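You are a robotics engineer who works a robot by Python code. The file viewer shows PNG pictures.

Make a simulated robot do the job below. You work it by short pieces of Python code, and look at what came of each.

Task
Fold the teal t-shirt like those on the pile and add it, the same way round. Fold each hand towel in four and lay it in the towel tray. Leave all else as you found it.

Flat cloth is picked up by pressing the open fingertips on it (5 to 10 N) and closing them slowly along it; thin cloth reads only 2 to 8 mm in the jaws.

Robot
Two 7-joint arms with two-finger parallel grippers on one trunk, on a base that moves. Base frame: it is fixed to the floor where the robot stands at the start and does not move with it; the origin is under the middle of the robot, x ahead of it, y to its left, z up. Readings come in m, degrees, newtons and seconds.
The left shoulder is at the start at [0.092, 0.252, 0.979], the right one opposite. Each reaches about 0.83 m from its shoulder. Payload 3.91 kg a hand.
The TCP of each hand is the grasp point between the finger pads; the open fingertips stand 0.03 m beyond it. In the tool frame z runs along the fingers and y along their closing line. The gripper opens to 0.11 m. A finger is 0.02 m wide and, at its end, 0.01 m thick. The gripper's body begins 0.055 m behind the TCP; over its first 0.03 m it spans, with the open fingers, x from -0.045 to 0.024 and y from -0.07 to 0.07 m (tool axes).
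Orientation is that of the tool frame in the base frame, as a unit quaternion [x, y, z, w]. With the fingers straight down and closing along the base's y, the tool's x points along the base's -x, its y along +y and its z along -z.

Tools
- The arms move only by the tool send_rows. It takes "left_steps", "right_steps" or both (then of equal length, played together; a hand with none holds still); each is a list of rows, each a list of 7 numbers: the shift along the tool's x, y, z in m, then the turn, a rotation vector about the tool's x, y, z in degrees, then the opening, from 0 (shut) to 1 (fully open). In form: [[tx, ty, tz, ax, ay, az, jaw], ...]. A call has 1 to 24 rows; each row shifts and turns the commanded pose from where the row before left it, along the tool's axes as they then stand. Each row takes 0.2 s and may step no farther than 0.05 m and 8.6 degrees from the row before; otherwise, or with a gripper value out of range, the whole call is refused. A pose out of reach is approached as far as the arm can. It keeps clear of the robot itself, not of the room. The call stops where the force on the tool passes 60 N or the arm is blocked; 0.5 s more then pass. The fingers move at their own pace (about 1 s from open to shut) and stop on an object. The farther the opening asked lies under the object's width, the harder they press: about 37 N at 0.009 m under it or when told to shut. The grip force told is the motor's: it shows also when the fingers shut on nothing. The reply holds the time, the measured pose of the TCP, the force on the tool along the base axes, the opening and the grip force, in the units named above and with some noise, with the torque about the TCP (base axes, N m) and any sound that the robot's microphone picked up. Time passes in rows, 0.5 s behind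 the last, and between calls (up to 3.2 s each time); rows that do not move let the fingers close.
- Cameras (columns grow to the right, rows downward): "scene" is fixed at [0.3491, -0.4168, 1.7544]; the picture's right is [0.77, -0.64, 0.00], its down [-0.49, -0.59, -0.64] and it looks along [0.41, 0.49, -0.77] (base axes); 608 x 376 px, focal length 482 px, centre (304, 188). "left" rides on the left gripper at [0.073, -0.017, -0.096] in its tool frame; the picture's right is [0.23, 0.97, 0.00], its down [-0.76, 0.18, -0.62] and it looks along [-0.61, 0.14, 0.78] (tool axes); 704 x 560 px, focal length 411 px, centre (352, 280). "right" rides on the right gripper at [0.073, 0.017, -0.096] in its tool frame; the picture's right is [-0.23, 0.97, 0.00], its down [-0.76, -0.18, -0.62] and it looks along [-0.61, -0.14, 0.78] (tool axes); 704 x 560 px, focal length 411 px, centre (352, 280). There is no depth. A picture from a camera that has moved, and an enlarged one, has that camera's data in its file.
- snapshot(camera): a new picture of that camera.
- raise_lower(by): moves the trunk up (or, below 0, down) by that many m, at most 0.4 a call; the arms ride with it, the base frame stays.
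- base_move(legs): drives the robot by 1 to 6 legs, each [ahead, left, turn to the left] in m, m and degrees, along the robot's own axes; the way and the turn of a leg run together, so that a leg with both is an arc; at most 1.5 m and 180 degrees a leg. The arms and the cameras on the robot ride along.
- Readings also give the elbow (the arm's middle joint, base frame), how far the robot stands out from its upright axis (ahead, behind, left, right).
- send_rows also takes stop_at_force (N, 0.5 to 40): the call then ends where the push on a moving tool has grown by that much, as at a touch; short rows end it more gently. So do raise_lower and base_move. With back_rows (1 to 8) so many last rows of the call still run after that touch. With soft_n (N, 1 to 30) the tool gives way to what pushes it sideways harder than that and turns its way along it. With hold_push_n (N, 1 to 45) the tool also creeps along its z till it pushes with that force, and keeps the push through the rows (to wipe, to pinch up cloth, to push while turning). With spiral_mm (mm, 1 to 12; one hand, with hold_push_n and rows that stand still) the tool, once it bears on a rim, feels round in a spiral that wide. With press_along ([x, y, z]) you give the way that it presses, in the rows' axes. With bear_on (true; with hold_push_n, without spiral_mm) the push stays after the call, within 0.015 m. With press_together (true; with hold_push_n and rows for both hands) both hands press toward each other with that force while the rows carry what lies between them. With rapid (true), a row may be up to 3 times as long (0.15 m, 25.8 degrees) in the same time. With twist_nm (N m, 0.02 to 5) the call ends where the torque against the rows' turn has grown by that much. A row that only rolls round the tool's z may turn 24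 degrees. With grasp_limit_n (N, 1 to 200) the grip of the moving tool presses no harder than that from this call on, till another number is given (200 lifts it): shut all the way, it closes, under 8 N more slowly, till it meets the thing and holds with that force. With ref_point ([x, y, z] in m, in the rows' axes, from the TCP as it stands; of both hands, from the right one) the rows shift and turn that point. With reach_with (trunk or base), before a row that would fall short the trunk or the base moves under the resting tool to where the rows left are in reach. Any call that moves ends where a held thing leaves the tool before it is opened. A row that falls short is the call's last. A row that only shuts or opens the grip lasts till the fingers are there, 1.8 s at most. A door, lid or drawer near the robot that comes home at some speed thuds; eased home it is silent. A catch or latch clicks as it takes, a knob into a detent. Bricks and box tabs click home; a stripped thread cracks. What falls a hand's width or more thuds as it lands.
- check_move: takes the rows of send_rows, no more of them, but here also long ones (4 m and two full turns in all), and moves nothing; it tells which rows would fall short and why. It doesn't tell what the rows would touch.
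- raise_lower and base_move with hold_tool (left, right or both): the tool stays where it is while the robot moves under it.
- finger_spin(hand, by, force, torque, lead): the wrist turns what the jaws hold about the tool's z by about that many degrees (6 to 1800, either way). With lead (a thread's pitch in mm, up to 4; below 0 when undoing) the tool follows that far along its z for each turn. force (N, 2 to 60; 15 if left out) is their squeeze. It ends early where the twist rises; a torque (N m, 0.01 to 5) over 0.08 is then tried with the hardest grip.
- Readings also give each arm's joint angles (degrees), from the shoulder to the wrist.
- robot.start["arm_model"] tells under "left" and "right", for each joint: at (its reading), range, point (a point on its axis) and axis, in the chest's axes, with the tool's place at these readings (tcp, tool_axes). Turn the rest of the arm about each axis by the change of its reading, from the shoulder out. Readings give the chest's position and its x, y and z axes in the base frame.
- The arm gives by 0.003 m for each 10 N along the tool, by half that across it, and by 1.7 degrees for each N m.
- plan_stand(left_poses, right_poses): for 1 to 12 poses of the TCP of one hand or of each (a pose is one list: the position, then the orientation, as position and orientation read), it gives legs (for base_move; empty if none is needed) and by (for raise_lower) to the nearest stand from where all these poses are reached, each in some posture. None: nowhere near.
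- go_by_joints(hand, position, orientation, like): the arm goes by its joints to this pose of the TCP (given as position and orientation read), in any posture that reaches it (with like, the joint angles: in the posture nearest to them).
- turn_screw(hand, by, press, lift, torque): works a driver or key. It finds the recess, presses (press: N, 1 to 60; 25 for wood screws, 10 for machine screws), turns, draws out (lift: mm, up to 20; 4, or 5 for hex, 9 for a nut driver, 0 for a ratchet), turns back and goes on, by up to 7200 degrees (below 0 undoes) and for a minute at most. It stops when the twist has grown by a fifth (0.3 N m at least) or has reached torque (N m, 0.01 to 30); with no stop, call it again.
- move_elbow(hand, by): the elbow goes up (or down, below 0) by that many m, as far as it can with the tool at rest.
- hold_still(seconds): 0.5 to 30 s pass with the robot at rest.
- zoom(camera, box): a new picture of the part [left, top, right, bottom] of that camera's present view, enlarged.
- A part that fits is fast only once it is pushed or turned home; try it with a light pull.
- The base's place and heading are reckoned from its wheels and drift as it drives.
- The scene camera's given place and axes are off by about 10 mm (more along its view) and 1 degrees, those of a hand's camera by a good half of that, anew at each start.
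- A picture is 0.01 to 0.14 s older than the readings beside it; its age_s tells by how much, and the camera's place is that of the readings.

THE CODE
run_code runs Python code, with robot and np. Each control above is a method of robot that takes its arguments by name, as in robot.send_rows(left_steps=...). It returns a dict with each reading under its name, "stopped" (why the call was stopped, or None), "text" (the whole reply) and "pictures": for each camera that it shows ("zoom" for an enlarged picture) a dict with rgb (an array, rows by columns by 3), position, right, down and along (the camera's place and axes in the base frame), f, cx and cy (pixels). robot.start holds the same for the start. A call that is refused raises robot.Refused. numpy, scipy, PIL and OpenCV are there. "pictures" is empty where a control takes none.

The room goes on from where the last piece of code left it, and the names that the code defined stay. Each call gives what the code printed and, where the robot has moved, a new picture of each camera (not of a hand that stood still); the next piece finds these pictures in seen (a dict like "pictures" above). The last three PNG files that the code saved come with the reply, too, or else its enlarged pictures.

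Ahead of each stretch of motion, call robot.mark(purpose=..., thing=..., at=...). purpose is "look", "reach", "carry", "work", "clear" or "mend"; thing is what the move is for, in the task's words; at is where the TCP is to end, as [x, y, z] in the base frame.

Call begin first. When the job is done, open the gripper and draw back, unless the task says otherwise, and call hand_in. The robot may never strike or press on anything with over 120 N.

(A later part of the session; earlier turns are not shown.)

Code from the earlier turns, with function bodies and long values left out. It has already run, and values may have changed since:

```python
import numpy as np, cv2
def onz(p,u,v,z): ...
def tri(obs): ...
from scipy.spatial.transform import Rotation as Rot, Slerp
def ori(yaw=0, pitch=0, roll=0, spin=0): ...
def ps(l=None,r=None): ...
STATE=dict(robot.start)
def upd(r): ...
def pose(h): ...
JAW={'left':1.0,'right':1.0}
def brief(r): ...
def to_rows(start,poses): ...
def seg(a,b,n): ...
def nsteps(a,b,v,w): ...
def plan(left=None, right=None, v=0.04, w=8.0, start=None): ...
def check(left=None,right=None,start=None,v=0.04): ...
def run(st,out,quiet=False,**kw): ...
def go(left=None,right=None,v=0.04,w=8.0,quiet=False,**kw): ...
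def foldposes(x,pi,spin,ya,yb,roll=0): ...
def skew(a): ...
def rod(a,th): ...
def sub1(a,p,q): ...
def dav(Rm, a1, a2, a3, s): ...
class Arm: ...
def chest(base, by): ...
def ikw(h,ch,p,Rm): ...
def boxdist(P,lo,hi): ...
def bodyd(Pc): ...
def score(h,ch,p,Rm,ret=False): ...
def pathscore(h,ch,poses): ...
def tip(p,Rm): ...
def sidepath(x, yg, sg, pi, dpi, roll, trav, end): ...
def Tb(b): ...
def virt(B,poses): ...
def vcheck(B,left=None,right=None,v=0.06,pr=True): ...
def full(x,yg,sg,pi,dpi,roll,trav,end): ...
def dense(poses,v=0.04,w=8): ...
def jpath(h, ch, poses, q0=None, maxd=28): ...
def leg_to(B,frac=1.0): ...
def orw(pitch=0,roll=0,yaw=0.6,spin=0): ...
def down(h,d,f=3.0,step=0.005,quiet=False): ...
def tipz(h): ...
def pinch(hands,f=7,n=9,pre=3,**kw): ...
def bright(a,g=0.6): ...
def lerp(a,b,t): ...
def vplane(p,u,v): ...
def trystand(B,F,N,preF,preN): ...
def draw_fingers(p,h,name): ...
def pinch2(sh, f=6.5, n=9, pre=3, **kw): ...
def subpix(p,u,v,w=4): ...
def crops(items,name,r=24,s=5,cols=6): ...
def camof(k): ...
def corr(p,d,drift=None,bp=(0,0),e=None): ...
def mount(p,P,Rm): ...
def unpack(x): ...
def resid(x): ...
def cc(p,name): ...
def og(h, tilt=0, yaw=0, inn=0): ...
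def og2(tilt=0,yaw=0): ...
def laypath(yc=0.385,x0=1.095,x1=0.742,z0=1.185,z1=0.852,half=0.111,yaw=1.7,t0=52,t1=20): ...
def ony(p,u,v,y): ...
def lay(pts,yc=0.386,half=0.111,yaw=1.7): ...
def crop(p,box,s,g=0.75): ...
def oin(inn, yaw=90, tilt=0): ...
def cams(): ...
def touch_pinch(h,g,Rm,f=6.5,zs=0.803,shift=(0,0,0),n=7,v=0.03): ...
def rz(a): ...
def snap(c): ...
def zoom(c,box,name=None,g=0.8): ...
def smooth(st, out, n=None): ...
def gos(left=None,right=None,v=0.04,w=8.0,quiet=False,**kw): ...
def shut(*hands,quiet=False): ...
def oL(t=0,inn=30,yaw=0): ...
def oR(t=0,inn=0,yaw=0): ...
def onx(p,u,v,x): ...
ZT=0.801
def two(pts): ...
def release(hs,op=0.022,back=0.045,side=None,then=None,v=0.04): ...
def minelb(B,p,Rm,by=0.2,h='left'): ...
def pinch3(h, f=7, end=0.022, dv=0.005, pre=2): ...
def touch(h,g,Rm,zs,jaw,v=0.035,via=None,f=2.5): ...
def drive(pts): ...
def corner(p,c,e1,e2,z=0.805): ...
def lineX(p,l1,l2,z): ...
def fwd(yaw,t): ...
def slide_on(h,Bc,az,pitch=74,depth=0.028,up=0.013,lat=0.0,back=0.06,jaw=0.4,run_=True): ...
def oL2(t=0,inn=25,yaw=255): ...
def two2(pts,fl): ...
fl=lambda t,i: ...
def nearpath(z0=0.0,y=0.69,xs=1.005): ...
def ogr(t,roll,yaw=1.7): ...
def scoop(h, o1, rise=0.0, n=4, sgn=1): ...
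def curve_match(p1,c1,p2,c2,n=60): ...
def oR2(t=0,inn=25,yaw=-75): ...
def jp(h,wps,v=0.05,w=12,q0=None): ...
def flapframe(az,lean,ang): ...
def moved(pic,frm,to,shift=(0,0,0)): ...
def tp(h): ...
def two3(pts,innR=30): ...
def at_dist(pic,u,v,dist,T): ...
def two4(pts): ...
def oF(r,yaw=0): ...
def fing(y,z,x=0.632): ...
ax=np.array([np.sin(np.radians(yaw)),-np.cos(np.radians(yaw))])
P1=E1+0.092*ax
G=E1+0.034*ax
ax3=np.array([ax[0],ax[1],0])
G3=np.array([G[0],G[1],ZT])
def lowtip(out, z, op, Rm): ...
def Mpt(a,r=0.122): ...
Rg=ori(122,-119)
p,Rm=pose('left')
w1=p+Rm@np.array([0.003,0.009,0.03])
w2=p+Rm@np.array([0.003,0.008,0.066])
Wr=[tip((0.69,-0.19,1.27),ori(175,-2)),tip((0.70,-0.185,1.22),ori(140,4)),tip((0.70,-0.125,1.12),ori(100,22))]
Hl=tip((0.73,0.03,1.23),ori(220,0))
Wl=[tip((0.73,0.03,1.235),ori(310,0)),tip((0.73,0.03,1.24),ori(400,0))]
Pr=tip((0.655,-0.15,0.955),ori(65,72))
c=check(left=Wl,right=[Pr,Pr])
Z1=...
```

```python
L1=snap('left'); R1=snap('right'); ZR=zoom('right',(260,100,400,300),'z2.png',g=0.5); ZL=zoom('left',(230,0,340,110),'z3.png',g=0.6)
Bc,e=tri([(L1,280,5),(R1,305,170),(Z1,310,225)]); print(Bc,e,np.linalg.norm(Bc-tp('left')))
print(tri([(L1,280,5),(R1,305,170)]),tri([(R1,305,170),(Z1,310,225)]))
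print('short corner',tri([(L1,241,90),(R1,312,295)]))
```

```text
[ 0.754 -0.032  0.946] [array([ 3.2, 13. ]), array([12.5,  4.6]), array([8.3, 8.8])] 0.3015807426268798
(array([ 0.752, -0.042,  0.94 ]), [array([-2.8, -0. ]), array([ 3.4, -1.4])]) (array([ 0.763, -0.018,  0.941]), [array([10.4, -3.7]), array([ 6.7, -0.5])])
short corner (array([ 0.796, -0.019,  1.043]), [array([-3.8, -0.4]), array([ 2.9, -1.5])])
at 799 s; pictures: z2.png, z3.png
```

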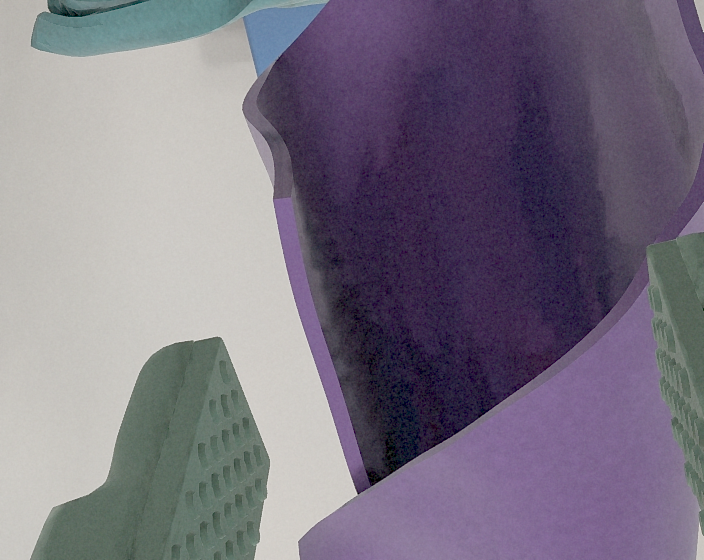

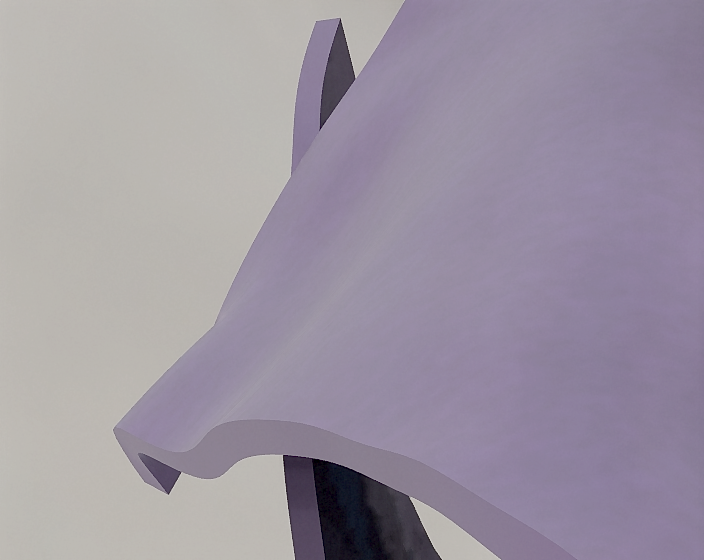

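```python
Bc=np.array([0.753,-0.041,0.940])
robot.mark(purpose='reach',thing='second corner of the purple hand towel',at=[0.753,-0.041,0.96])
r=slide_on('right',Bc,54,pitch=72,jaw=0.38)
R2=cams()['right']; ZR2=zoom('right',(270,120,450,330),'z2.png',g=0.5)
```

```text
every row is in reach
t=801.7 stopped=None base=[0.1983, -0.0559, 0.2]
 left: p=[0.7302, 0.0305, 1.27] q=[-0.342, 0.94, 0.002, -0.001] F=[-0.6, 0.1, -0.1] open=0.0024 grip=36.8 j=[154.9, 10.6, -113.6, 62.1, 132.8, -98.9, 86.0] elb=[0.5059, 0.231, 1.3941]
 right: p=[0.752, -0.0408, 0.9618] q=[-0.367, 0.721, 0.269, 0.524] F=[-1.1, 0.5, 0.6] open=0.0433 grip=0.1 j=[116.5, 26.8, -123.6, 104.2, 147.9, 25.1, -52.3] elb=[0.56, -0.435, 1.1842]
at 802 s; pictures: scene, right, z2.png
```

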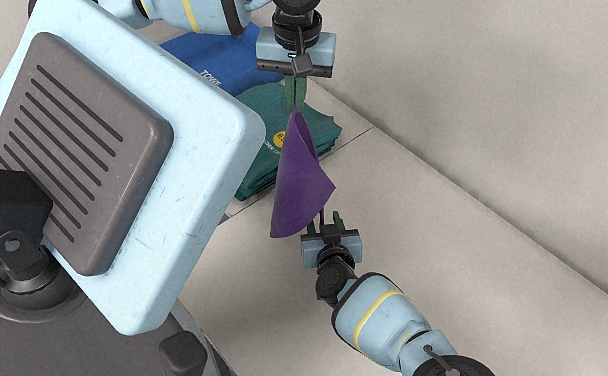

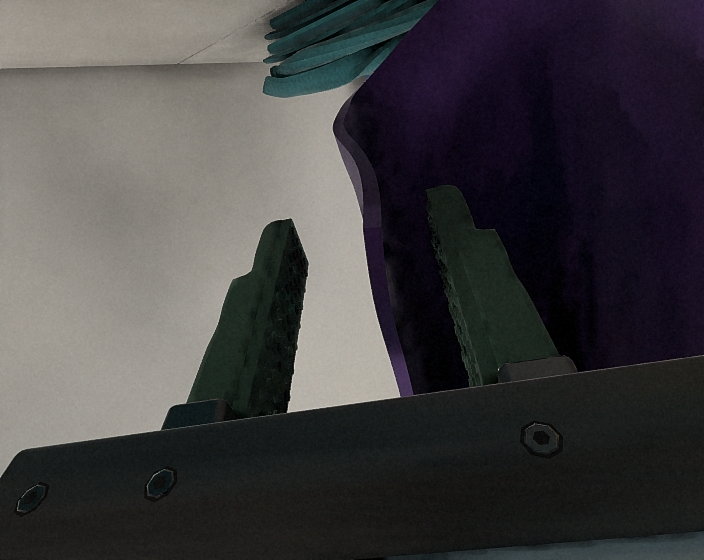

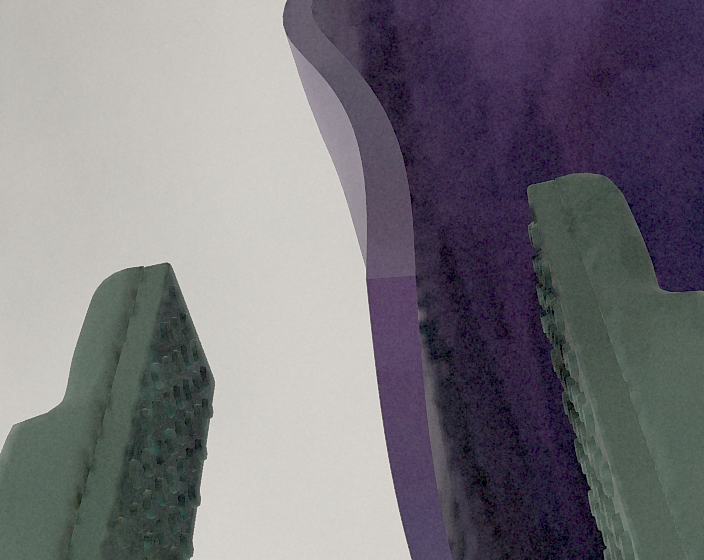

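```python
p,Rm=pose('right'); X,e=tri([(ZR,283,198),(ZR2,391,277)]); cr_tool=Rm.T@(X-p); print(cr_tool,e)
shut('right')
span=np.linalg.norm(tp('left')-tp('right')); print(span)
yl=0.150; yr=yl-span-0.002
Wl=[tip((0.70,0.06,1.21),ori(350,0)),tip((0.66,0.11,1.15),oL2(0,10,300)),tip((0.61,yl,1.08),oL2(0,25,262))]
Wr=[tip((0.72,-0.08,0.98),ori(65,55)),tip((0.66,-0.125,1.03),ori(80,25)),tip((0.61,yr,1.08),oR(0))]
print([round(float(np.linalg.norm(a[0]+0.03*a[1][:,2]-b[0]-0.03*b[1][:,2])),3) for a,b in zip(Wl,Wr)])
def two5(pts,inn=25):
    return [tip((a,yl,ZT+b),oL2(t,inn,262)) for a,b,c,d,t in pts],[tip((c,yr,ZT+d),oR(t)) for a,b,c,d,t in pts]
Lw,Rw=two5([(0.61,0.225,0.61,0.225,0),(0.658,0.168,0.658,0.168,0),(0.77,0.085,0.77,0.085,3),(0.68,0.06,0.68,0.06,28),(0.63,0.018,0.635,0.018,38),(0.59,0.05,0.59,0.05,38)])
c=check(left=Wl,right=Wr)
c=check(left=Wl+Lw,right=Wr+Rw)
```

```text
[ 0.021  0.001 -0.001] [array([20.5,  1.9]), array([-49.2,  -5.7])]
t=803.1 stopped=None base=[0.1983, -0.0559, 0.2]
 left: p=[0.7302, 0.0305, 1.2699] q=[-0.342, 0.94, 0.002, -0.001] F=[-0.5, 0.0, -0.2] open=0.0024 grip=37.0 j=[154.9, 10.6, -113.6, 62.1, 132.8, -98.9, 86.0] elb=[0.5059, 0.231, 1.3941]
 right: p=[0.7522, -0.0406, 0.9616] q=[-0.367, 0.721, 0.269, 0.524] F=[-1.2, 0.4, 0.6] open=0.0031 grip=36.8 j=[116.4, 26.7, -123.6, 104.1, 147.9, 25.2, -52.3] elb=[0.561, -0.4351, 1.1829]
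0.29407536384015875
[0.27, 0.264, 0.296]
every row is in reach
every row is in reach
at 803 s; pictures: scene, right
```

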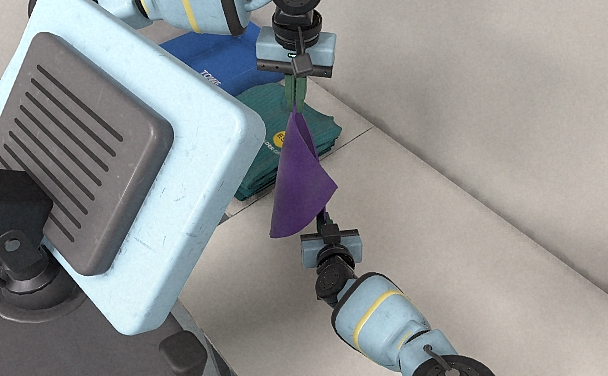

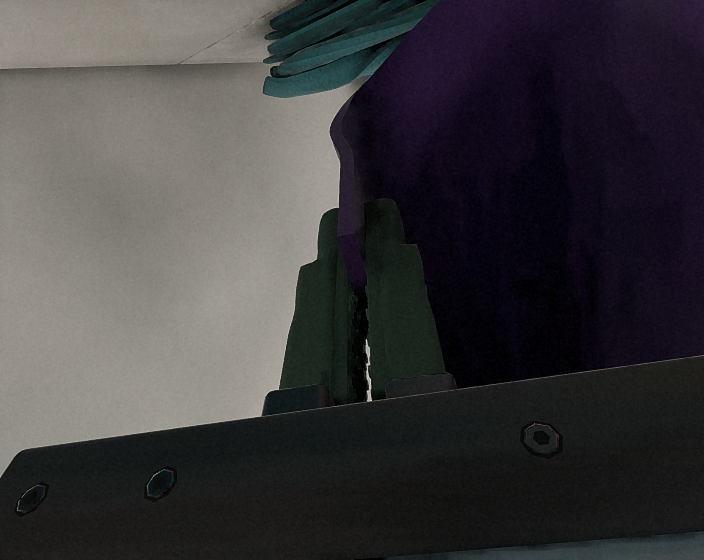

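```python
robot.mark(purpose='work',thing='purple hand towel: spread it',at=[float(x) for x in Wl[-1][0]])
r=gos(left=Wl,right=Wr,v=0.033,w=5.6)
Z1=zoom('scene',(180,150,380,370),'z1.png',g=0.6)
```

```text
t=812.8 stopped=None base=[0.1983, -0.0559, 0.2]
 left: p=[0.6099, 0.1624, 1.1072] q=[0.736, 0.642, -0.14, 0.163] F=[-0.3, -0.5, 0.1] open=0.0024 grip=37.2 j=[131.1, 63.6, -93.7, 119.9, 117.3, -76.2, -41.5] elb=[0.419, 0.4819, 1.234]
 right: p=[0.6105, -0.1463, 1.1105] q=[-0.707, 0.707, 0.001, 0.001] F=[-0.2, 0.6, -0.2] open=0.0031 grip=36.5 j=[151.3, 25.9, -113.7, 111.4, 121.7, -74.6, -16.5] elb=[0.501, -0.428, 1.366]
at 813 s; pictures: scene, right, left, z1.png
```

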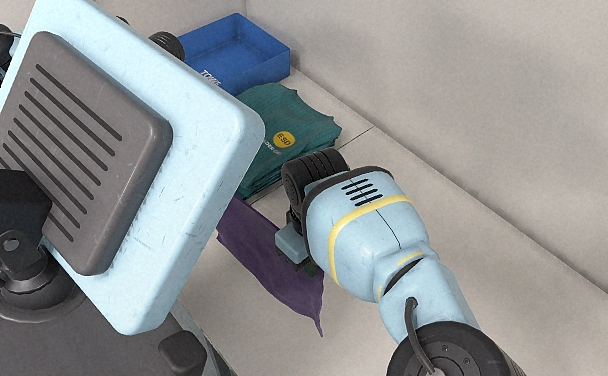

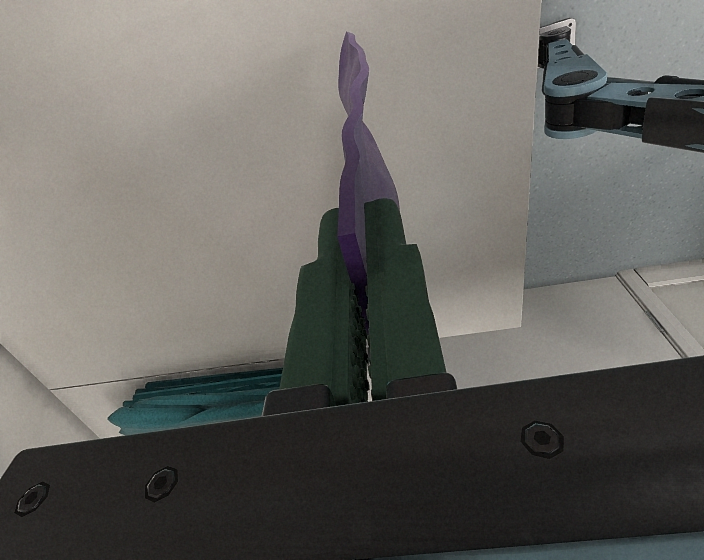

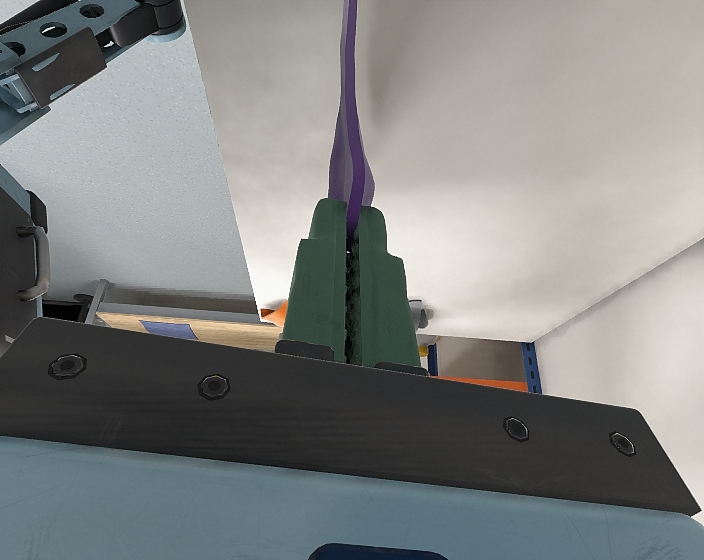

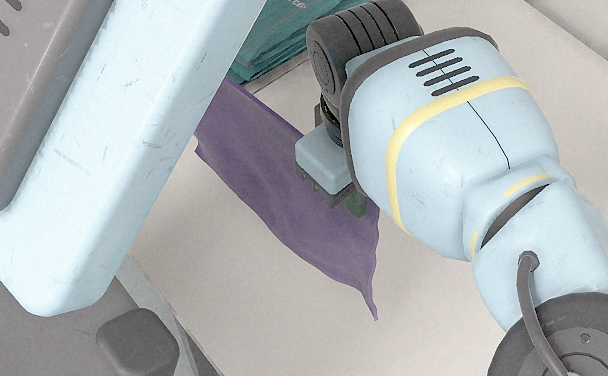

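```python
yl=0.152; yr=-0.148
Lw,Rw=two5([(0.61,0.238,0.61,0.224,0),(0.62,0.212,0.62,0.198,0),(0.658,0.18,0.658,0.166,0),(0.774,0.094,0.770,0.082,3)])
c=check(left=Lw,right=Rw)
if 'every row' in c['text']:
    robot.mark(purpose='work',thing='purple hand towel: first fold',at=[float(x) for x in Lw[-1][0]])
    r=gos(left=Lw,right=Rw,v=0.022,w=5)
```

```text
every row is in reach
t=818.4 stopped=None base=[0.1983, -0.0559, 0.2]
 left: p=[0.7731, 0.1634, 0.9225] q=[0.74, 0.635, -0.123, 0.183] F=[-0.4, -0.3, 0.0] open=0.0024 grip=36.8 j=[110.0, 44.4, -101.1, 82.9, 110.3, -60.1, -67.6] elb=[0.511, 0.4089, 1.162]
 right: p=[0.7691, -0.1487, 0.9132] q=[-0.707, 0.707, -0.021, 0.018] F=[-0.3, 0.3, 0.2] open=0.0031 grip=36.7 j=[124.5, 13.8, -123.8, 77.8, 106.9, -61.7, -32.9] elb=[0.577, -0.362, 1.2318]
at 818 s; pictures: scene, right, left
```

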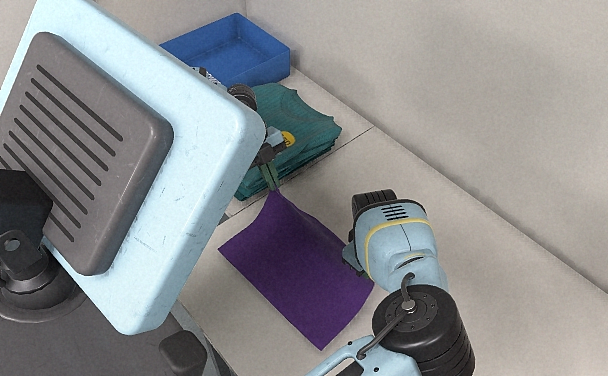

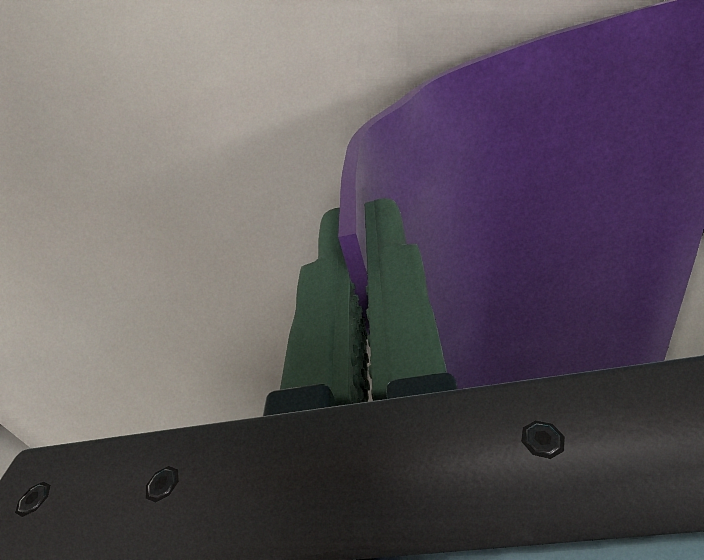

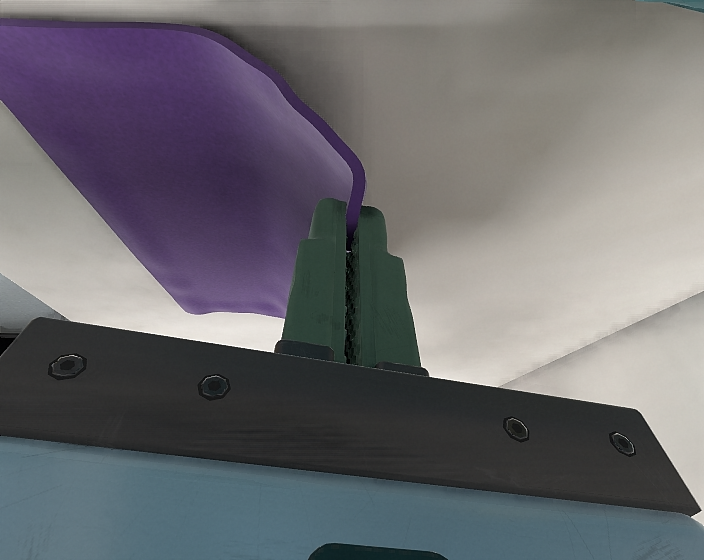

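```python
C=cams()
print([onz(C['left'],*uv,ZT+0.005) for uv in [(0,98),(100,215),(188,313),(0,25),(150,28)]])
print([onz(C['right'],*uv,ZT+0.005) for uv in [(702,232),(667,360),(675,2),(520,46)]])
print(onz(C['scene'],218,249,ZT+0.005),onz(C['scene'],321,351,ZT+0.005))
```

```text
[array([0.604, 0.121, 0.806]), array([0.608, 0.021, 0.806]), array([ 0.62 , -0.168,  0.806]), array([0.629, 0.159, 0.806]), array([0.691, 0.163, 0.806])]
[array([ 0.607, -0.066,  0.806]), array([0.601, 0.041, 0.806]), array([ 0.644, -0.18 ,  0.806]), array([ 0.701, -0.178,  0.806])]
[0.601 0.171 0.806] [ 0.628 -0.163  0.806]
at 818 s; pictures: none, as the robot has not moved
```

```python
yl=0.145; yr=-0.155
Lb,Rb=two5([(0.726,0.098,0.735,0.088,14),(0.67,0.066,0.689,0.06,28),(0.623,0.018,0.649,0.018,38)])
c=check(left=Lb,right=Rb)
if 'every row' in c['text']:
    robot.mark(purpose='work',thing='purple hand towel: first fold',at=[float(x) for x in Lb[-1][0]])
    r=gos(left=Lb,right=Rb,v=0.022,w=5)
```

```text
every row is in reach
t=822.8 stopped=None base=[0.1983, -0.0559, 0.2]
 left: p=[0.6053, 0.1583, 0.8402] q=[0.743, 0.555, 0.104, 0.361] F=[-0.2, -0.8, 0.5] open=0.0024 grip=36.8 j=[84.7, 67.9, -103.4, 130.6, 15.0, -37.0, -10.1] elb=[0.3841, 0.4939, 1.1039]
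 right: p=[0.6296, -0.1552, 0.8433] q=[-0.669, 0.669, -0.229, 0.229] F=[-0.5, 1.1, 0.7] open=0.0031 grip=36.6 j=[112.0, 21.7, -127.9, 123.8, 29.6, -76.4, 33.0] elb=[0.5689, -0.4089, 1.1598]
at 823 s; pictures: scene, right, left
```

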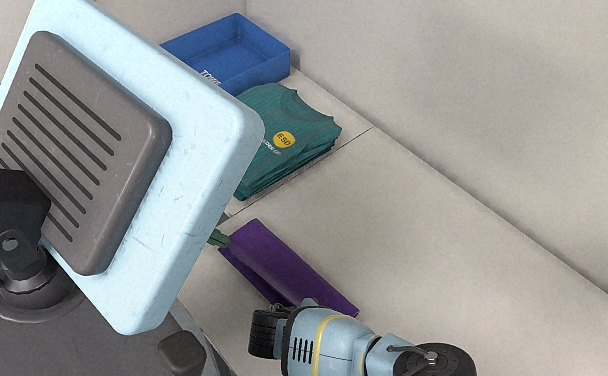

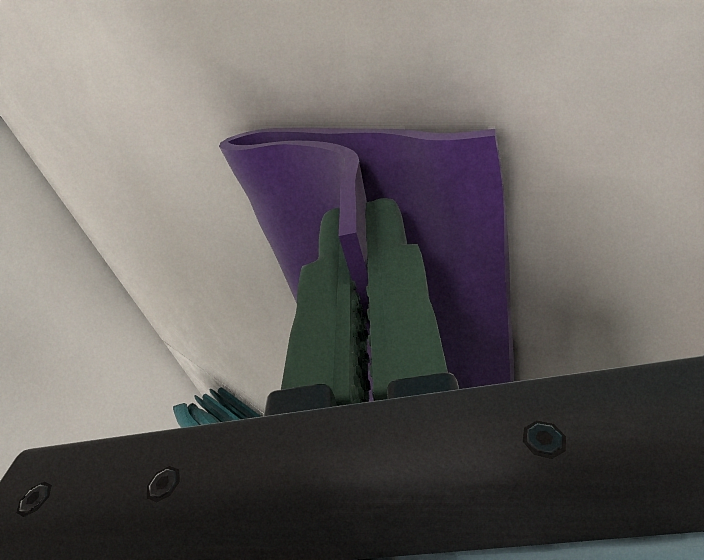

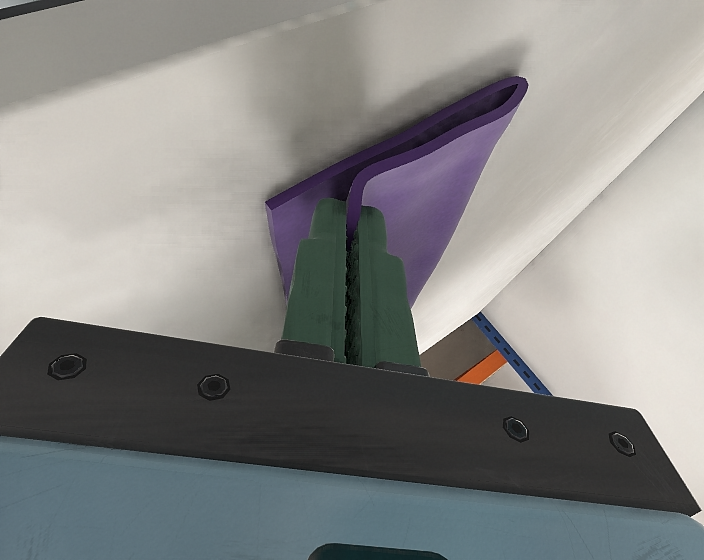

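```python
thenL=[(*tip((0.60,0.13,0.90),oL2(18,12,285)),0.3),(*tip((0.675,-0.125,0.895),ori(0)),0.05/0.11)]
thenR=[(*tip((0.625,-0.24,0.91),oR(16)),0.3),(*tip((0.66,-0.39,1.0),ori(70,10)),0.45)]
robot.mark(purpose='clear',thing='purple hand towel',at=[float(x) for x in thenL[-1][0]])
r=release(['left','right'],op=0.026,back=0.04,side={'left':[-0.012,0,-0.004],'right':[-0.016,0,-0.006]},then={'left':thenL,'right':thenR},v=0.035)
Z1=zoom('scene',(190,170,410,376),'z1.png',g=0.6)
```

```text
every row is in reach
t=827.7 stopped=None base=[0.1983, -0.056, 0.2]
 left: p=[0.674, -0.1265, 0.9255] q=[0.0, 1.0, 0.002, -0.002] F=[-0.5, -0.2, -0.5] open=0.0484 grip=0.2 j=[99.6, -0.2, -84.8, 77.7, 76.7, -92.6, 77.0] elb=[0.5781, 0.1661, 1.11]
 right: p=[0.6574, -0.3952, 1.0298] q=[-0.573, 0.815, 0.05, 0.073] F=[-0.3, 0.1, 0.1] open=0.048 grip=0.0 j=[143.3, 66.3, -121.7, 110.7, 105.5, -74.4, -30.9] elb=[0.3939, -0.6021, 1.2479]
at 828 s; pictures: scene, right, left, z1.png
```

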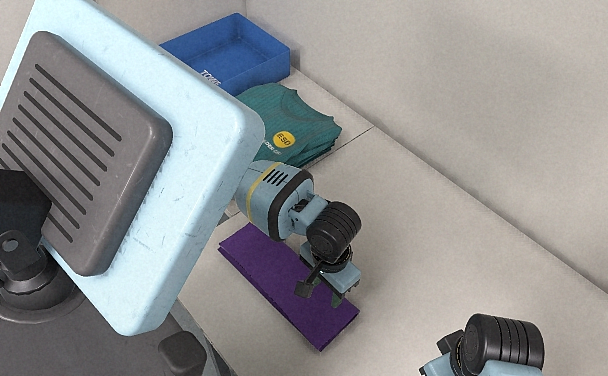

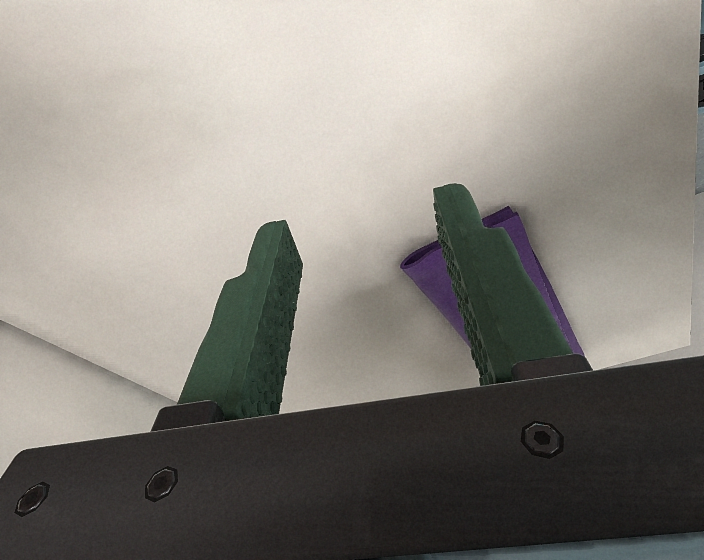

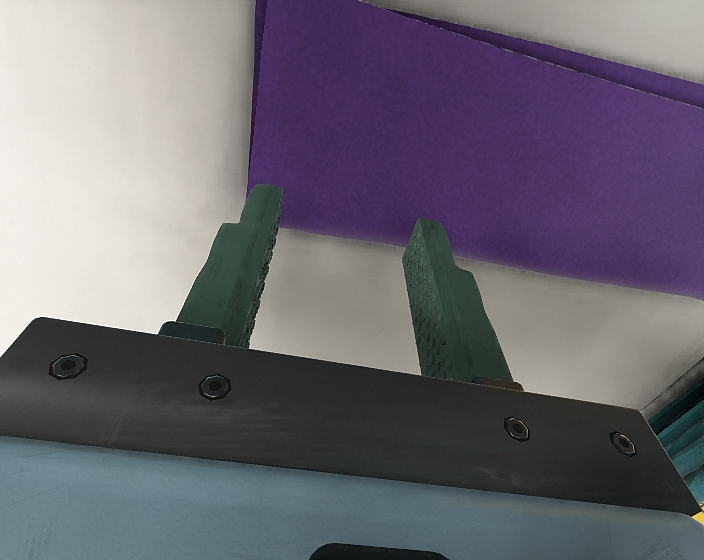

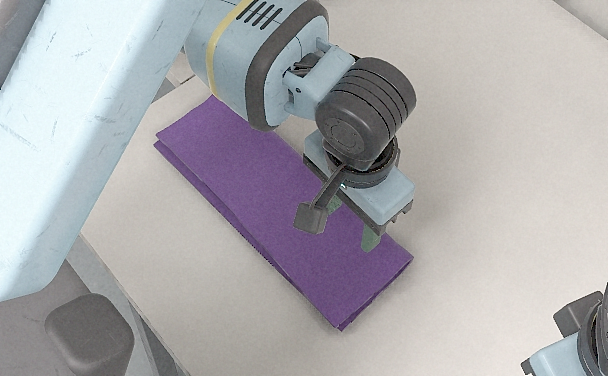

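```python
C=cams()
for uv,z in [((268,2),0.008),((257,2),0.004),((258,100),0.008),((249,180),0.008),((285,228),0.008),((400,246),0.008),((700,298),0.008),((365,2),0.008),((500,47),0.008),((700,107),0.008),((700,84),0.004)]: print(uv,onz(C['left'],*uv,ZT+z))
```

```text
(268, 2) [ 0.621 -0.175  0.809]
(257, 2) [ 0.622 -0.18   0.805]
(258, 100) [ 0.663 -0.175  0.809]
(249, 180) [ 0.708 -0.176  0.809]
(285, 228) [ 0.735 -0.152  0.809]
(400, 246) [ 0.731 -0.078  0.809]
(700, 298) [0.725 0.144 0.809]
(365, 2) [ 0.611 -0.133  0.809]
(500, 47) [ 0.613 -0.066  0.809]
(700, 107) [0.614 0.047 0.809]
(700, 84) [0.605 0.042 0.805]
at 828 s; pictures: none, as the robot has not moved
```

```python
g=(0.675,-0.140)
robot.mark(purpose='reach',thing='end of the half-folded purple hand towel',at=[g[0],g[1],ZT+0.036])
touch('left',g,ori(1.5),ZT+0.007,0.050/0.11,v=0.025)
r=pinch3('left',f=6,end=0.024)
def fold2(g,xe,yaw0=1.5,yaw1=0.0):
    y0=g[1]; pts=[(0.017,0.035,0,0.0),(0.062,0.08,0,0.2),(0.122,0.102,8,0.5),(0.177,0.078,22,0.8),(0.214,0.045,32,1.0)]
    return [tip((g[0]+(xe-g[0])*f,y0+d,ZT+h),oF(r_,yaw0+(yaw1-yaw0)*f)) for d,h,r_,f in pts]
if STATE['left_opening']>0.008 and STATE['left_grasp_force']>20:
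    W=fold2(g,0.665,1.5,1.5); c=check(left=W)
    if 'every row' in c['text']:
        robot.mark(purpose='work',thing='purple hand towel: second fold',at=[0.665,0.115,0.847])
        r=gos(left=W,v=0.02,w=5)
        Z1=zoom('scene',(195,195,335,335),'z1.png',g=0.6)
```

```text
touch (array([ 0.676, -0.14 ,  0.808]), np.float64(0.8075798439908898)) True
t=833.8 stopped=None base=[0.1983, -0.0559, 0.2]
 left: p=[0.6751, -0.1398, 0.836] q=[-0.014, 1.0, 0.002, 0.004] F=[-0.8, 0.8, 5.3] open=0.0092 grip=37.1 j=[92.3, -3.9, -90.0, 69.0, 70.4, -84.3, 75.5] elb=[0.5629, 0.1442, 1.0669]
 right: p=[0.6574, -0.3946, 1.0298] q=[-0.573, 0.815, 0.049, 0.073] F=[-0.4, 0.1, 0.4] open=0.048 grip=0.1 j=[143.4, 66.2, -121.7, 110.7, 105.4, -74.5, -30.8] elb=[0.3939, -0.6012, 1.247]
every row is in reach
t=840.0 stopped=None base=[0.1983, -0.0559, 0.2]
 left: p=[0.6651, 0.0902, 0.8687] q=[-0.011, 0.961, -0.276, 0.001] F=[-0.2, -0.3, 0.2] open=0.0088 grip=37.2 j=[78.3, 47.6, -72.0, 104.9, 86.7, -62.4, 50.2] elb=[0.462, 0.4241, 1.0509]
 right: p=[0.6578, -0.3947, 1.0297] q=[-0.573, 0.815, 0.049, 0.073] F=[-0.3, 0.2, 0.4] open=0.048 grip=0.2 j=[143.2, 66.2, -121.8, 110.6, 105.3, -74.3, -30.8] elb=[0.3941, -0.601, 1.2479]
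at 840 s; pictures: scene, left, z1.png
```

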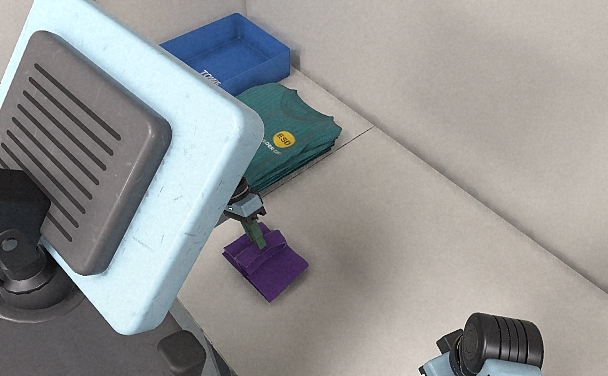

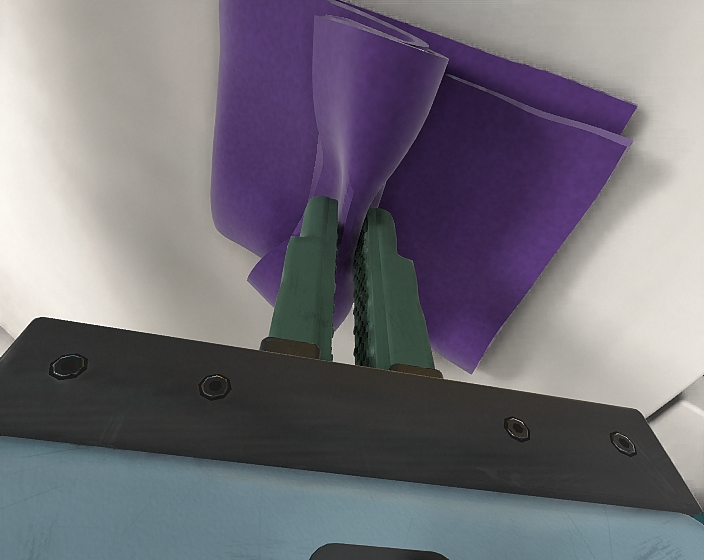

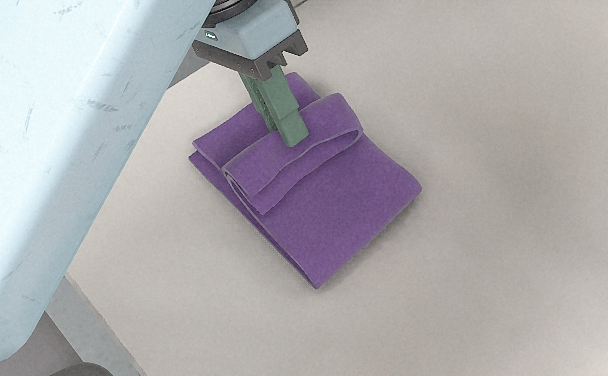

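```python
C=cams()
for uv,z in [((632,140),0.008),((637,106),0.004),((473,374),0.007),((540,280),0.007),((220,5),0.015),((213,120),0.015),((213,225),0.015),((390,15),0.004)]: print(uv,onz(C['left'],*uv,ZT+z))
```

```text
(632, 140) [0.61  0.143 0.809]
(637, 106) [0.601 0.139 0.805]
(473, 374) [0.726 0.144 0.808]
(540, 280) [0.666 0.145 0.808]
(220, 5) [ 0.619 -0.022  0.816]
(213, 120) [ 0.668 -0.023  0.816]
(213, 225) [ 0.728 -0.019  0.816]
(390, 15) [0.602 0.05  0.805]
at 840 s; pictures: none, as the robot has not moved
```

```python
def lay_and_sweep(xc,yf,yaw=1.5,dx=-0.013,go_=True):
    Rm=oF(40,yaw); p0,_=tip((xc,yf,ZT+0.024),Rm); up=Rm[:,1]*np.sign(Rm[2,1]); op=0.036; p1=p0+up*(op-0.009)/2
    Rv=ori(yaw); fing=lambda y,z:tip((xc+dx,y+0.055,ZT+z),Rv)+(1.0,)
    A=[(p0,Rm,0.0),(p0,Rm,0.0)]
    B=[(p1,Rm,op/0.11)]*3+[tip((xc,yf+0.018,ZT+0.048),oF(24,yaw))+(0.62,),fing(yf-0.048,0.052),fing(yf-0.048,0.0185),fing(yf-0.048,0.0185),fing(yf,0.019),fing(yf+0.04,0.024),fing(yf+0.062,0.036),tip((xc,yf+0.045,ZT+0.09),Rv)+(0.066/0.11,)]
    c=check(left=A+B)
    if 'every row' in c['text'] and go_:
        go(left=A,v=0.012,w=4,quiet=True)
        return go(left=B,v=[0.02,0.02,0.02,0.01,0.012,0.011,0.01,0.008,0.008,0.012,0.025],w=6)
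robot.mark(purpose='work',thing='purple hand towel: second fold',at=[0.652,0.209,ZT+0.066])
r=lay_and_sweep(0.665,0.092)
Z1=zoom('scene',(195,195,335,335),'z1.png',g=0.6)
```

```text
every row is in reach
t=849.3 stopped=None base=[0.1983, -0.0559, 0.2]
 left: p=[0.6658, 0.1367, 0.9204] q=[-0.014, 1.0, 0.0, 0.0] F=[-0.4, -0.2, -0.1] open=0.0658 grip=0.1 j=[94.9, 42.8, -80.1, 108.4, 77.3, -92.0, 66.0] elb=[0.5058, 0.4009, 1.1057]
 right: p=[0.6578, -0.3947, 1.0295] q=[-0.573, 0.815, 0.049, 0.072] F=[-0.3, 0.0, 0.5] open=0.048 grip=0.1 j=[143.3, 66.2, -121.7, 110.7, 105.4, -74.4, -30.8] elb=[0.3941, -0.601, 1.2479]
at 849 s; pictures: scene, left, z1.png
```

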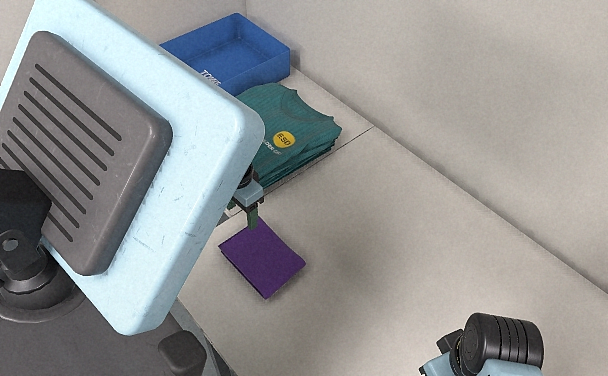

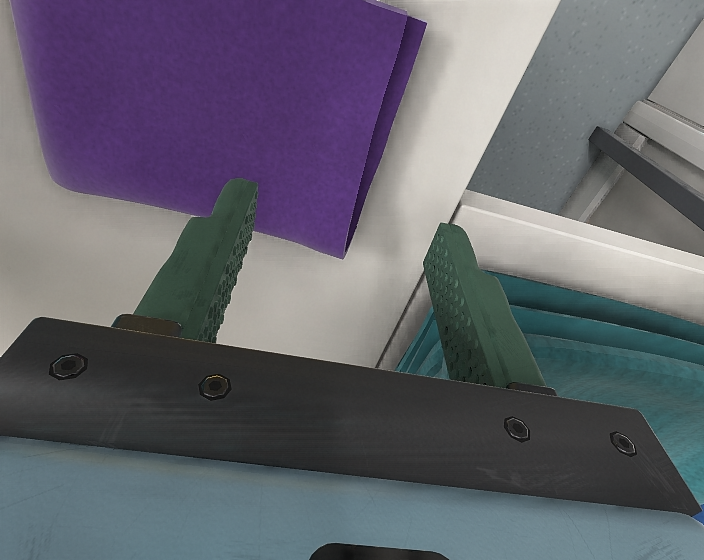

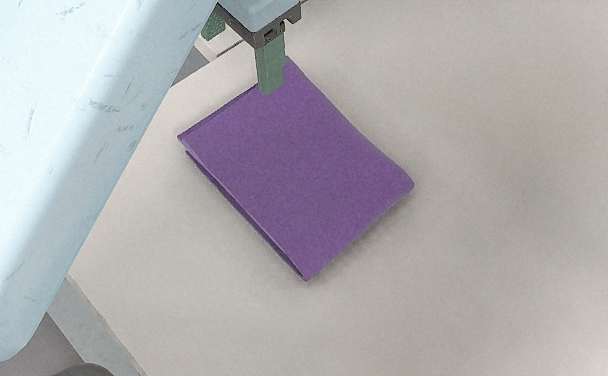

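```python
L1=cams()['left']
for n,uv,z in [('edge',(559,2),0),('edge',(468,190),0),('side table',(704,256),0),('top',(407,15),0.016),('third',(427,23),0.012),('closed',(344,259),0.014),('fold',(12,2),0.016),('fold',(52,180),0.015)]: print(n,onz(L1,*uv,ZT+z))
print([onz(Z1,*uv,ZT+z) for uv,z in [((177,137),0.012),((185,152),0.004),((306,281),0.008)]])
```

```text
edge [0.58  0.213 0.801]
edge [0.676 0.213 0.801]
side table [0.679 0.384 0.801]
top [0.602 0.146 0.817]
third [0.603 0.156 0.813]
closed [0.733 0.152 0.815]
fold [ 0.64  -0.014  0.817]
fold [ 0.722 -0.013  0.816]
[array([0.603, 0.174, 0.813]), array([0.602, 0.162, 0.805]), array([ 0.609, -0.004,  0.809])]
at 849 s; pictures: none, as the robot has not moved
```

```python
def slide_to_edge(E0,yaw0,yedge,over=0.034,yaw=15,xe=0.603):
    global G,G3,ax,ax3,P1,Rg
    ax0=np.array([np.sin(np.radians(yaw0)),-np.cos(np.radians(yaw0))]); ax=np.array([np.sin(np.radians(yaw)),-np.cos(np.radians(yaw))])
    P0=np.array(E0)+0.092*ax0; E1=np.array([xe,yedge+over]); P1=E1+0.092*ax; G=E1+over/np.cos(np.radians(yaw))*ax
    G3=np.array([*G,ZT]); ax3=np.array([*ax,0]); Rg=oF(60,yaw)
    W=[tip((*P1,ZT+0.05),ori(yaw))+(0.7,),tip((*G,ZT+0.075),oF(22,yaw))+(0.9,),tip((*(G-0.05*ax),ZT+0.055),oF(48,yaw))+(1.0,),lowtip(0.066,-0.045,0.11,Rg)]
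    c=check(left=[tip((*P0,ZT+0.016),ori(yaw0)),tip((*P1,ZT+0.016),ori(yaw))]+W+[lowtip(0.006,-0.045,0.11,Rg),lowtip(0.005,0.005,0.013,Rg)])
    if 'every row' not in c['text']: return
    touch('left',P0,ori(yaw0),ZT+0.016,0.07/0.11,v=0.025,f=2.5)
    z=tp('left')[2]; Pm=P0+(P1-P0)*[0.7,0.45]
    go(left=[tip((*Pm,z),ori((yaw+yaw0)/2)),tip((*P1,z),ori(yaw))],v=0.011,w=2.5,hold_push_n=3.5)
    return gos(left=W,v=0.025,w=5.5)
robot.mark(purpose='work',thing='folded purple hand towel: slide its end over the table edge',at=[0.627,0.158,ZT+0.044])
r=slide_to_edge((0.666,0.145),2.5,0.213)
```

```text
every row is in reach
touch (array([0.67 , 0.053, 0.816]), np.float64(0.8158800679927348)) True
t=855.1 stopped=None base=[0.1983, -0.0559, 0.2]
 left: p=[0.626, 0.1577, 0.8451] q=[-0.131, 0.991, -0.002, -0.001] F=[-0.1, -1.4, 3.4] open=0.0686 grip=0.1 j=[84.6, 47.8, -81.9, 113.2, 68.3, -85.5, 80.0] elb=[0.4721, 0.4241, 1.0688]
 right: p=[0.6576, -0.3948, 1.0297] q=[-0.573, 0.815, 0.049, 0.073] F=[-0.5, 0.0, 0.4] open=0.048 grip=0.1 j=[143.4, 66.2, -121.7, 110.7, 105.4, -74.5, -30.8] elb=[0.394, -0.6011, 1.2469]
t=859.7 stopped=None base=[0.1983, -0.0559, 0.2]
 left: p=[0.5957, 0.2763, 0.8172] q=[-0.111, 0.858, -0.496, 0.066] F=[-0.3, -0.5, 0.7] open=0.1087 grip=0.0 j=[53.6, 76.2, -69.9, 97.3, 152.2, -42.3, -20.1] elb=[0.317, 0.514, 1.0949]
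 right: p=[0.6578, -0.3947, 1.0295] q=[-0.573, 0.815, 0.049, 0.072] F=[-0.3, 0.0, 0.4] open=0.048 grip=0.0 j=[143.2, 66.2, -121.8, 110.6, 105.3, -74.4, -30.8] elb=[0.3939, -0.601, 1.2479]
at 860 s; pictures: scene, left
```

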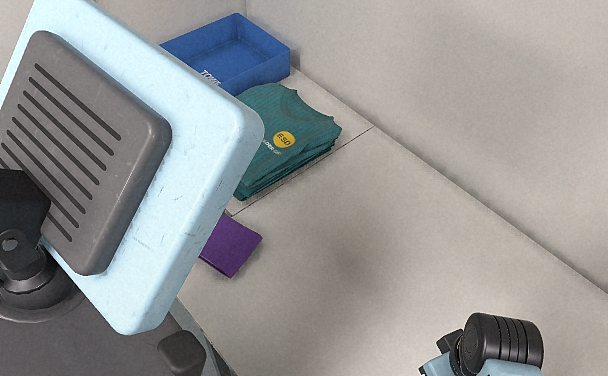

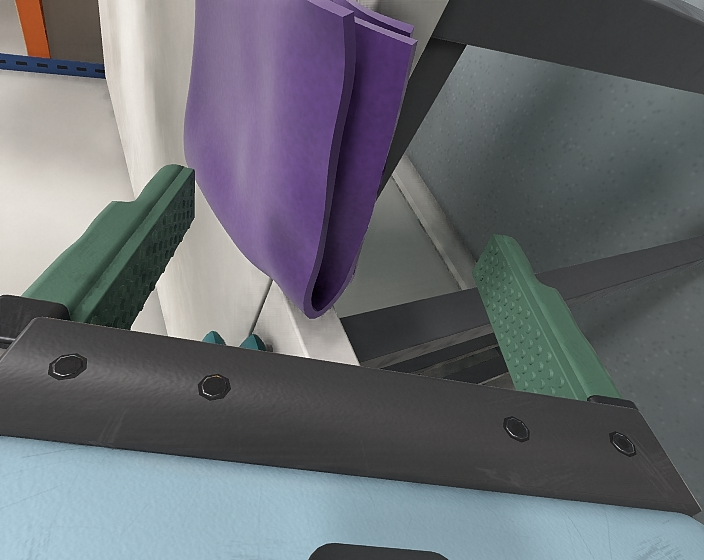

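```python
L2=cams()['left']; p,Rm=pose('left')
Lp=moved(L2,(p,Rm),(np.array([0.596,0.2689,0.8188]),Rot.from_quat([-0.111,0.859,-0.496,0.066]).as_matrix()))
for a,b in [((282,298),(272,279)),((452,54),(430,37)),((358,338),(343,318))]:
    z=ZT if a[0]<400 else ZT-0.025
    print(onz(Lp,*a,z),onz(L2,*b,z))
print(G)
```

```text
[0.689 0.22  0.801] [0.688 0.215 0.801]
[0.546 0.223 0.776] [0.546 0.219 0.776]
[0.635 0.276 0.801] [0.636 0.272 0.801]
[0.612 0.213]
at 860 s; pictures: none, as the robot has not moved
```

```python
G=G-0.0045*ax; G3=np.array([*G,ZT])
def edge_grip():
    W=[lowtip(0.006,-0.045,0.11,Rg),lowtip(0.006,-0.028,0.085,Rg),lowtip(0.008,-0.014,0.06,Rg),lowtip(0.009,-0.004,0.04,Rg),lowtip(0.007,0.003,0.024,Rg),lowtip(0.005,0.005,0.013,Rg)]
    c=check(left=W)
    if 'every row' in c['text']:
        r=go(left=W[:1],v=0.01,stop_at_force=6,quiet=True); print(r['stopped'])
        if not r['stopped']:
            r=go(left=W[1:],v=0.003,quiet=True); shut('left')
robot.mark(purpose='reach',thing='open end of the folded purple hand towel',at=[0.603,0.244,0.827])
edge_grip()
ZL=zoom('left',(280,60,540,400),'z2.png',g=0.45)
```

```text
every row is in reach
None
t=865.8 stopped=None base=[0.1983, -0.0559, 0.2]
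 left: p=[0.6038, 0.2438, 0.8273] q=[-0.117, 0.859, -0.495, 0.065] F=[-0.2, -0.7, 1.4] open=0.011 grip=33.8 j=[55.3, 74.6, -69.7, 101.7, 146.6, -37.6, -12.2] elb=[0.3239, 0.5111, 1.089]
 right: p=[0.6578, -0.3948, 1.0296] q=[-0.573, 0.815, 0.05, 0.072] F=[-0.3, 0.0, 0.4] open=0.048 grip=0.0 j=[143.2, 66.2, -121.8, 110.6, 105.3, -74.4, -30.8] elb=[0.3939, -0.601, 1.2479]
at 866 s; pictures: scene, left, z2.png
```

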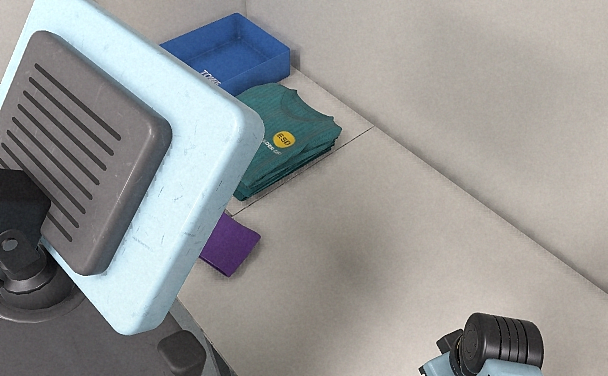

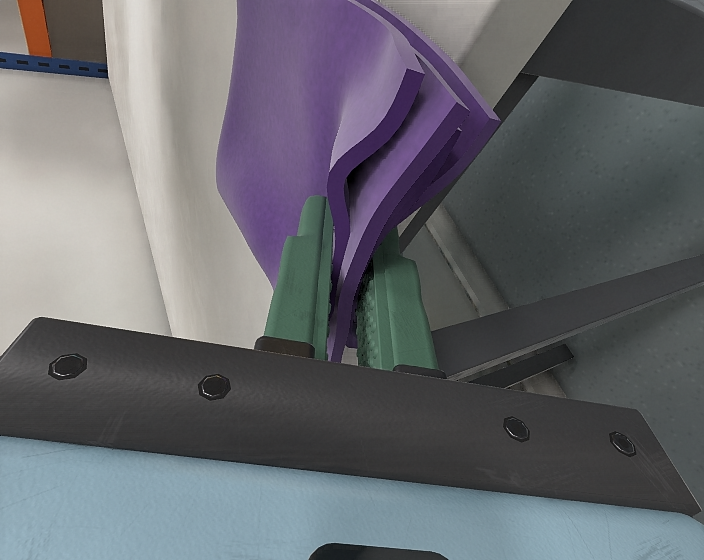

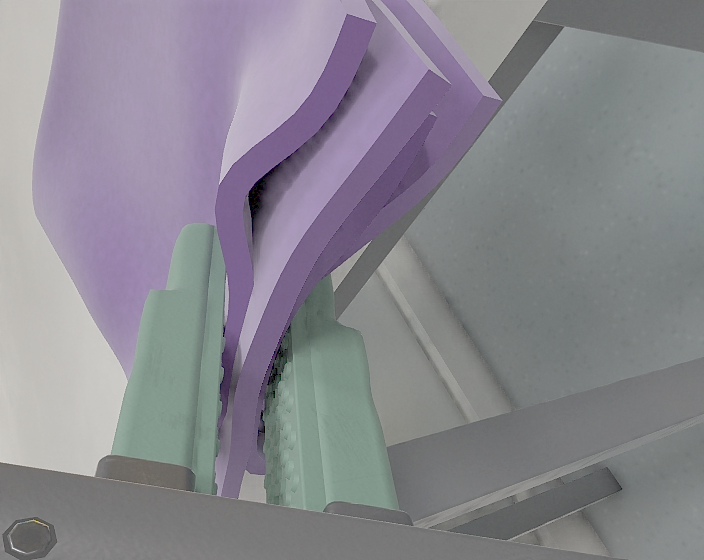

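```python
yaw=15
def lift_stack():
    W=[tip(G3+0.015*ax3+[0,0,0.06],oF(50,yaw)),tip(G3+0.06*ax3+[0,0,0.125],oF(24,yaw)),tip(G3+0.09*ax3+[0,0,0.18],oF(3,yaw+8)),tip((0.71,0.135,1.05),ori(60,0,-5)),tip((0.85,0.20,1.07),og2(20,1.7))]
    c=check(left=W)
    if 'every row' in c['text']: return gos(left=W,v=0.03,w=5.5)
robot.mark(purpose='carry',thing='folded purple hand towel',at=[0.975,0.70,0.855])
r=lift_stack()
PF=[((1.0,0.68,1.04),38),((1.07,0.703,0.975),50),((1.078,0.703,0.925),52),((1.045,0.702,0.898),46),((1.012,0.701,0.862),38),((0.988,0.70,0.828),32)]
for B in [(0.25,0.327,0),(0.265,0.35,0)]:
    vcheck(B,left=[tip(p_,og2(t,1.7)) for p_,t in PF]); print([minelb(B,*tip(p_,og2(t,1.7))) for p_,t in PF],np.hypot(B[0]-0.51,B[1]-0.2))
```

```text
every row is in reach
t=874.3 stopped=None base=[0.1983, -0.0559, 0.2]
 left: p=[0.8396, 0.1991, 1.097] q=[0.705, -0.687, 0.122, -0.124] F=[-0.6, 0.0, -0.4] open=0.0106 grip=33.1 j=[115.5, 37.6, -78.0, 79.6, 76.2, -89.3, 132.2] elb=[0.5338, 0.3761, 1.1998]
 right: p=[0.6578, -0.3947, 1.0296] q=[-0.573, 0.815, 0.049, 0.073] F=[-0.4, 0.3, 0.6] open=0.048 grip=0.1 j=[143.6, 66.3, -121.6, 110.7, 105.4, -74.6, -30.8] elb=[0.394, -0.6008, 1.2471]
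(0.25, 0.327, 0) 9 every row is in reach
[(np.float64(0.5), np.float64(0.77), np.float64(1.26)), (np.float64(0.55), np.float64(0.73), np.float64(1.15)), None, (np.float64(0.54), np.float64(0.74), np.float64(1.11)), (np.float64(0.53), np.float64(0.75), np.float64(1.11)), (np.float64(0.54), np.float64(0.75), np.float64(1.11))] 0.2893596378211723
(0.265, 0.35, 0) 8 every row is in reach
[(np.float64(0.53), np.float64(0.8), np.float64(1.31)), (np.float64(0.53), np.float64(0.77), np.float64(1.14)), (np.float64(0.55), np.float64(0.76), np.float64(1.11)), (np.float64(0.53), np.float64(0.78), np.float64(1.1)), (np.float64(0.52), np.float64(0.78), np.float64(1.13)), (np.float64(0.52), np.float64(0.78), np.float64(1.11))] 0.28727164844446446
at 875 s; pictures: scene, left
```

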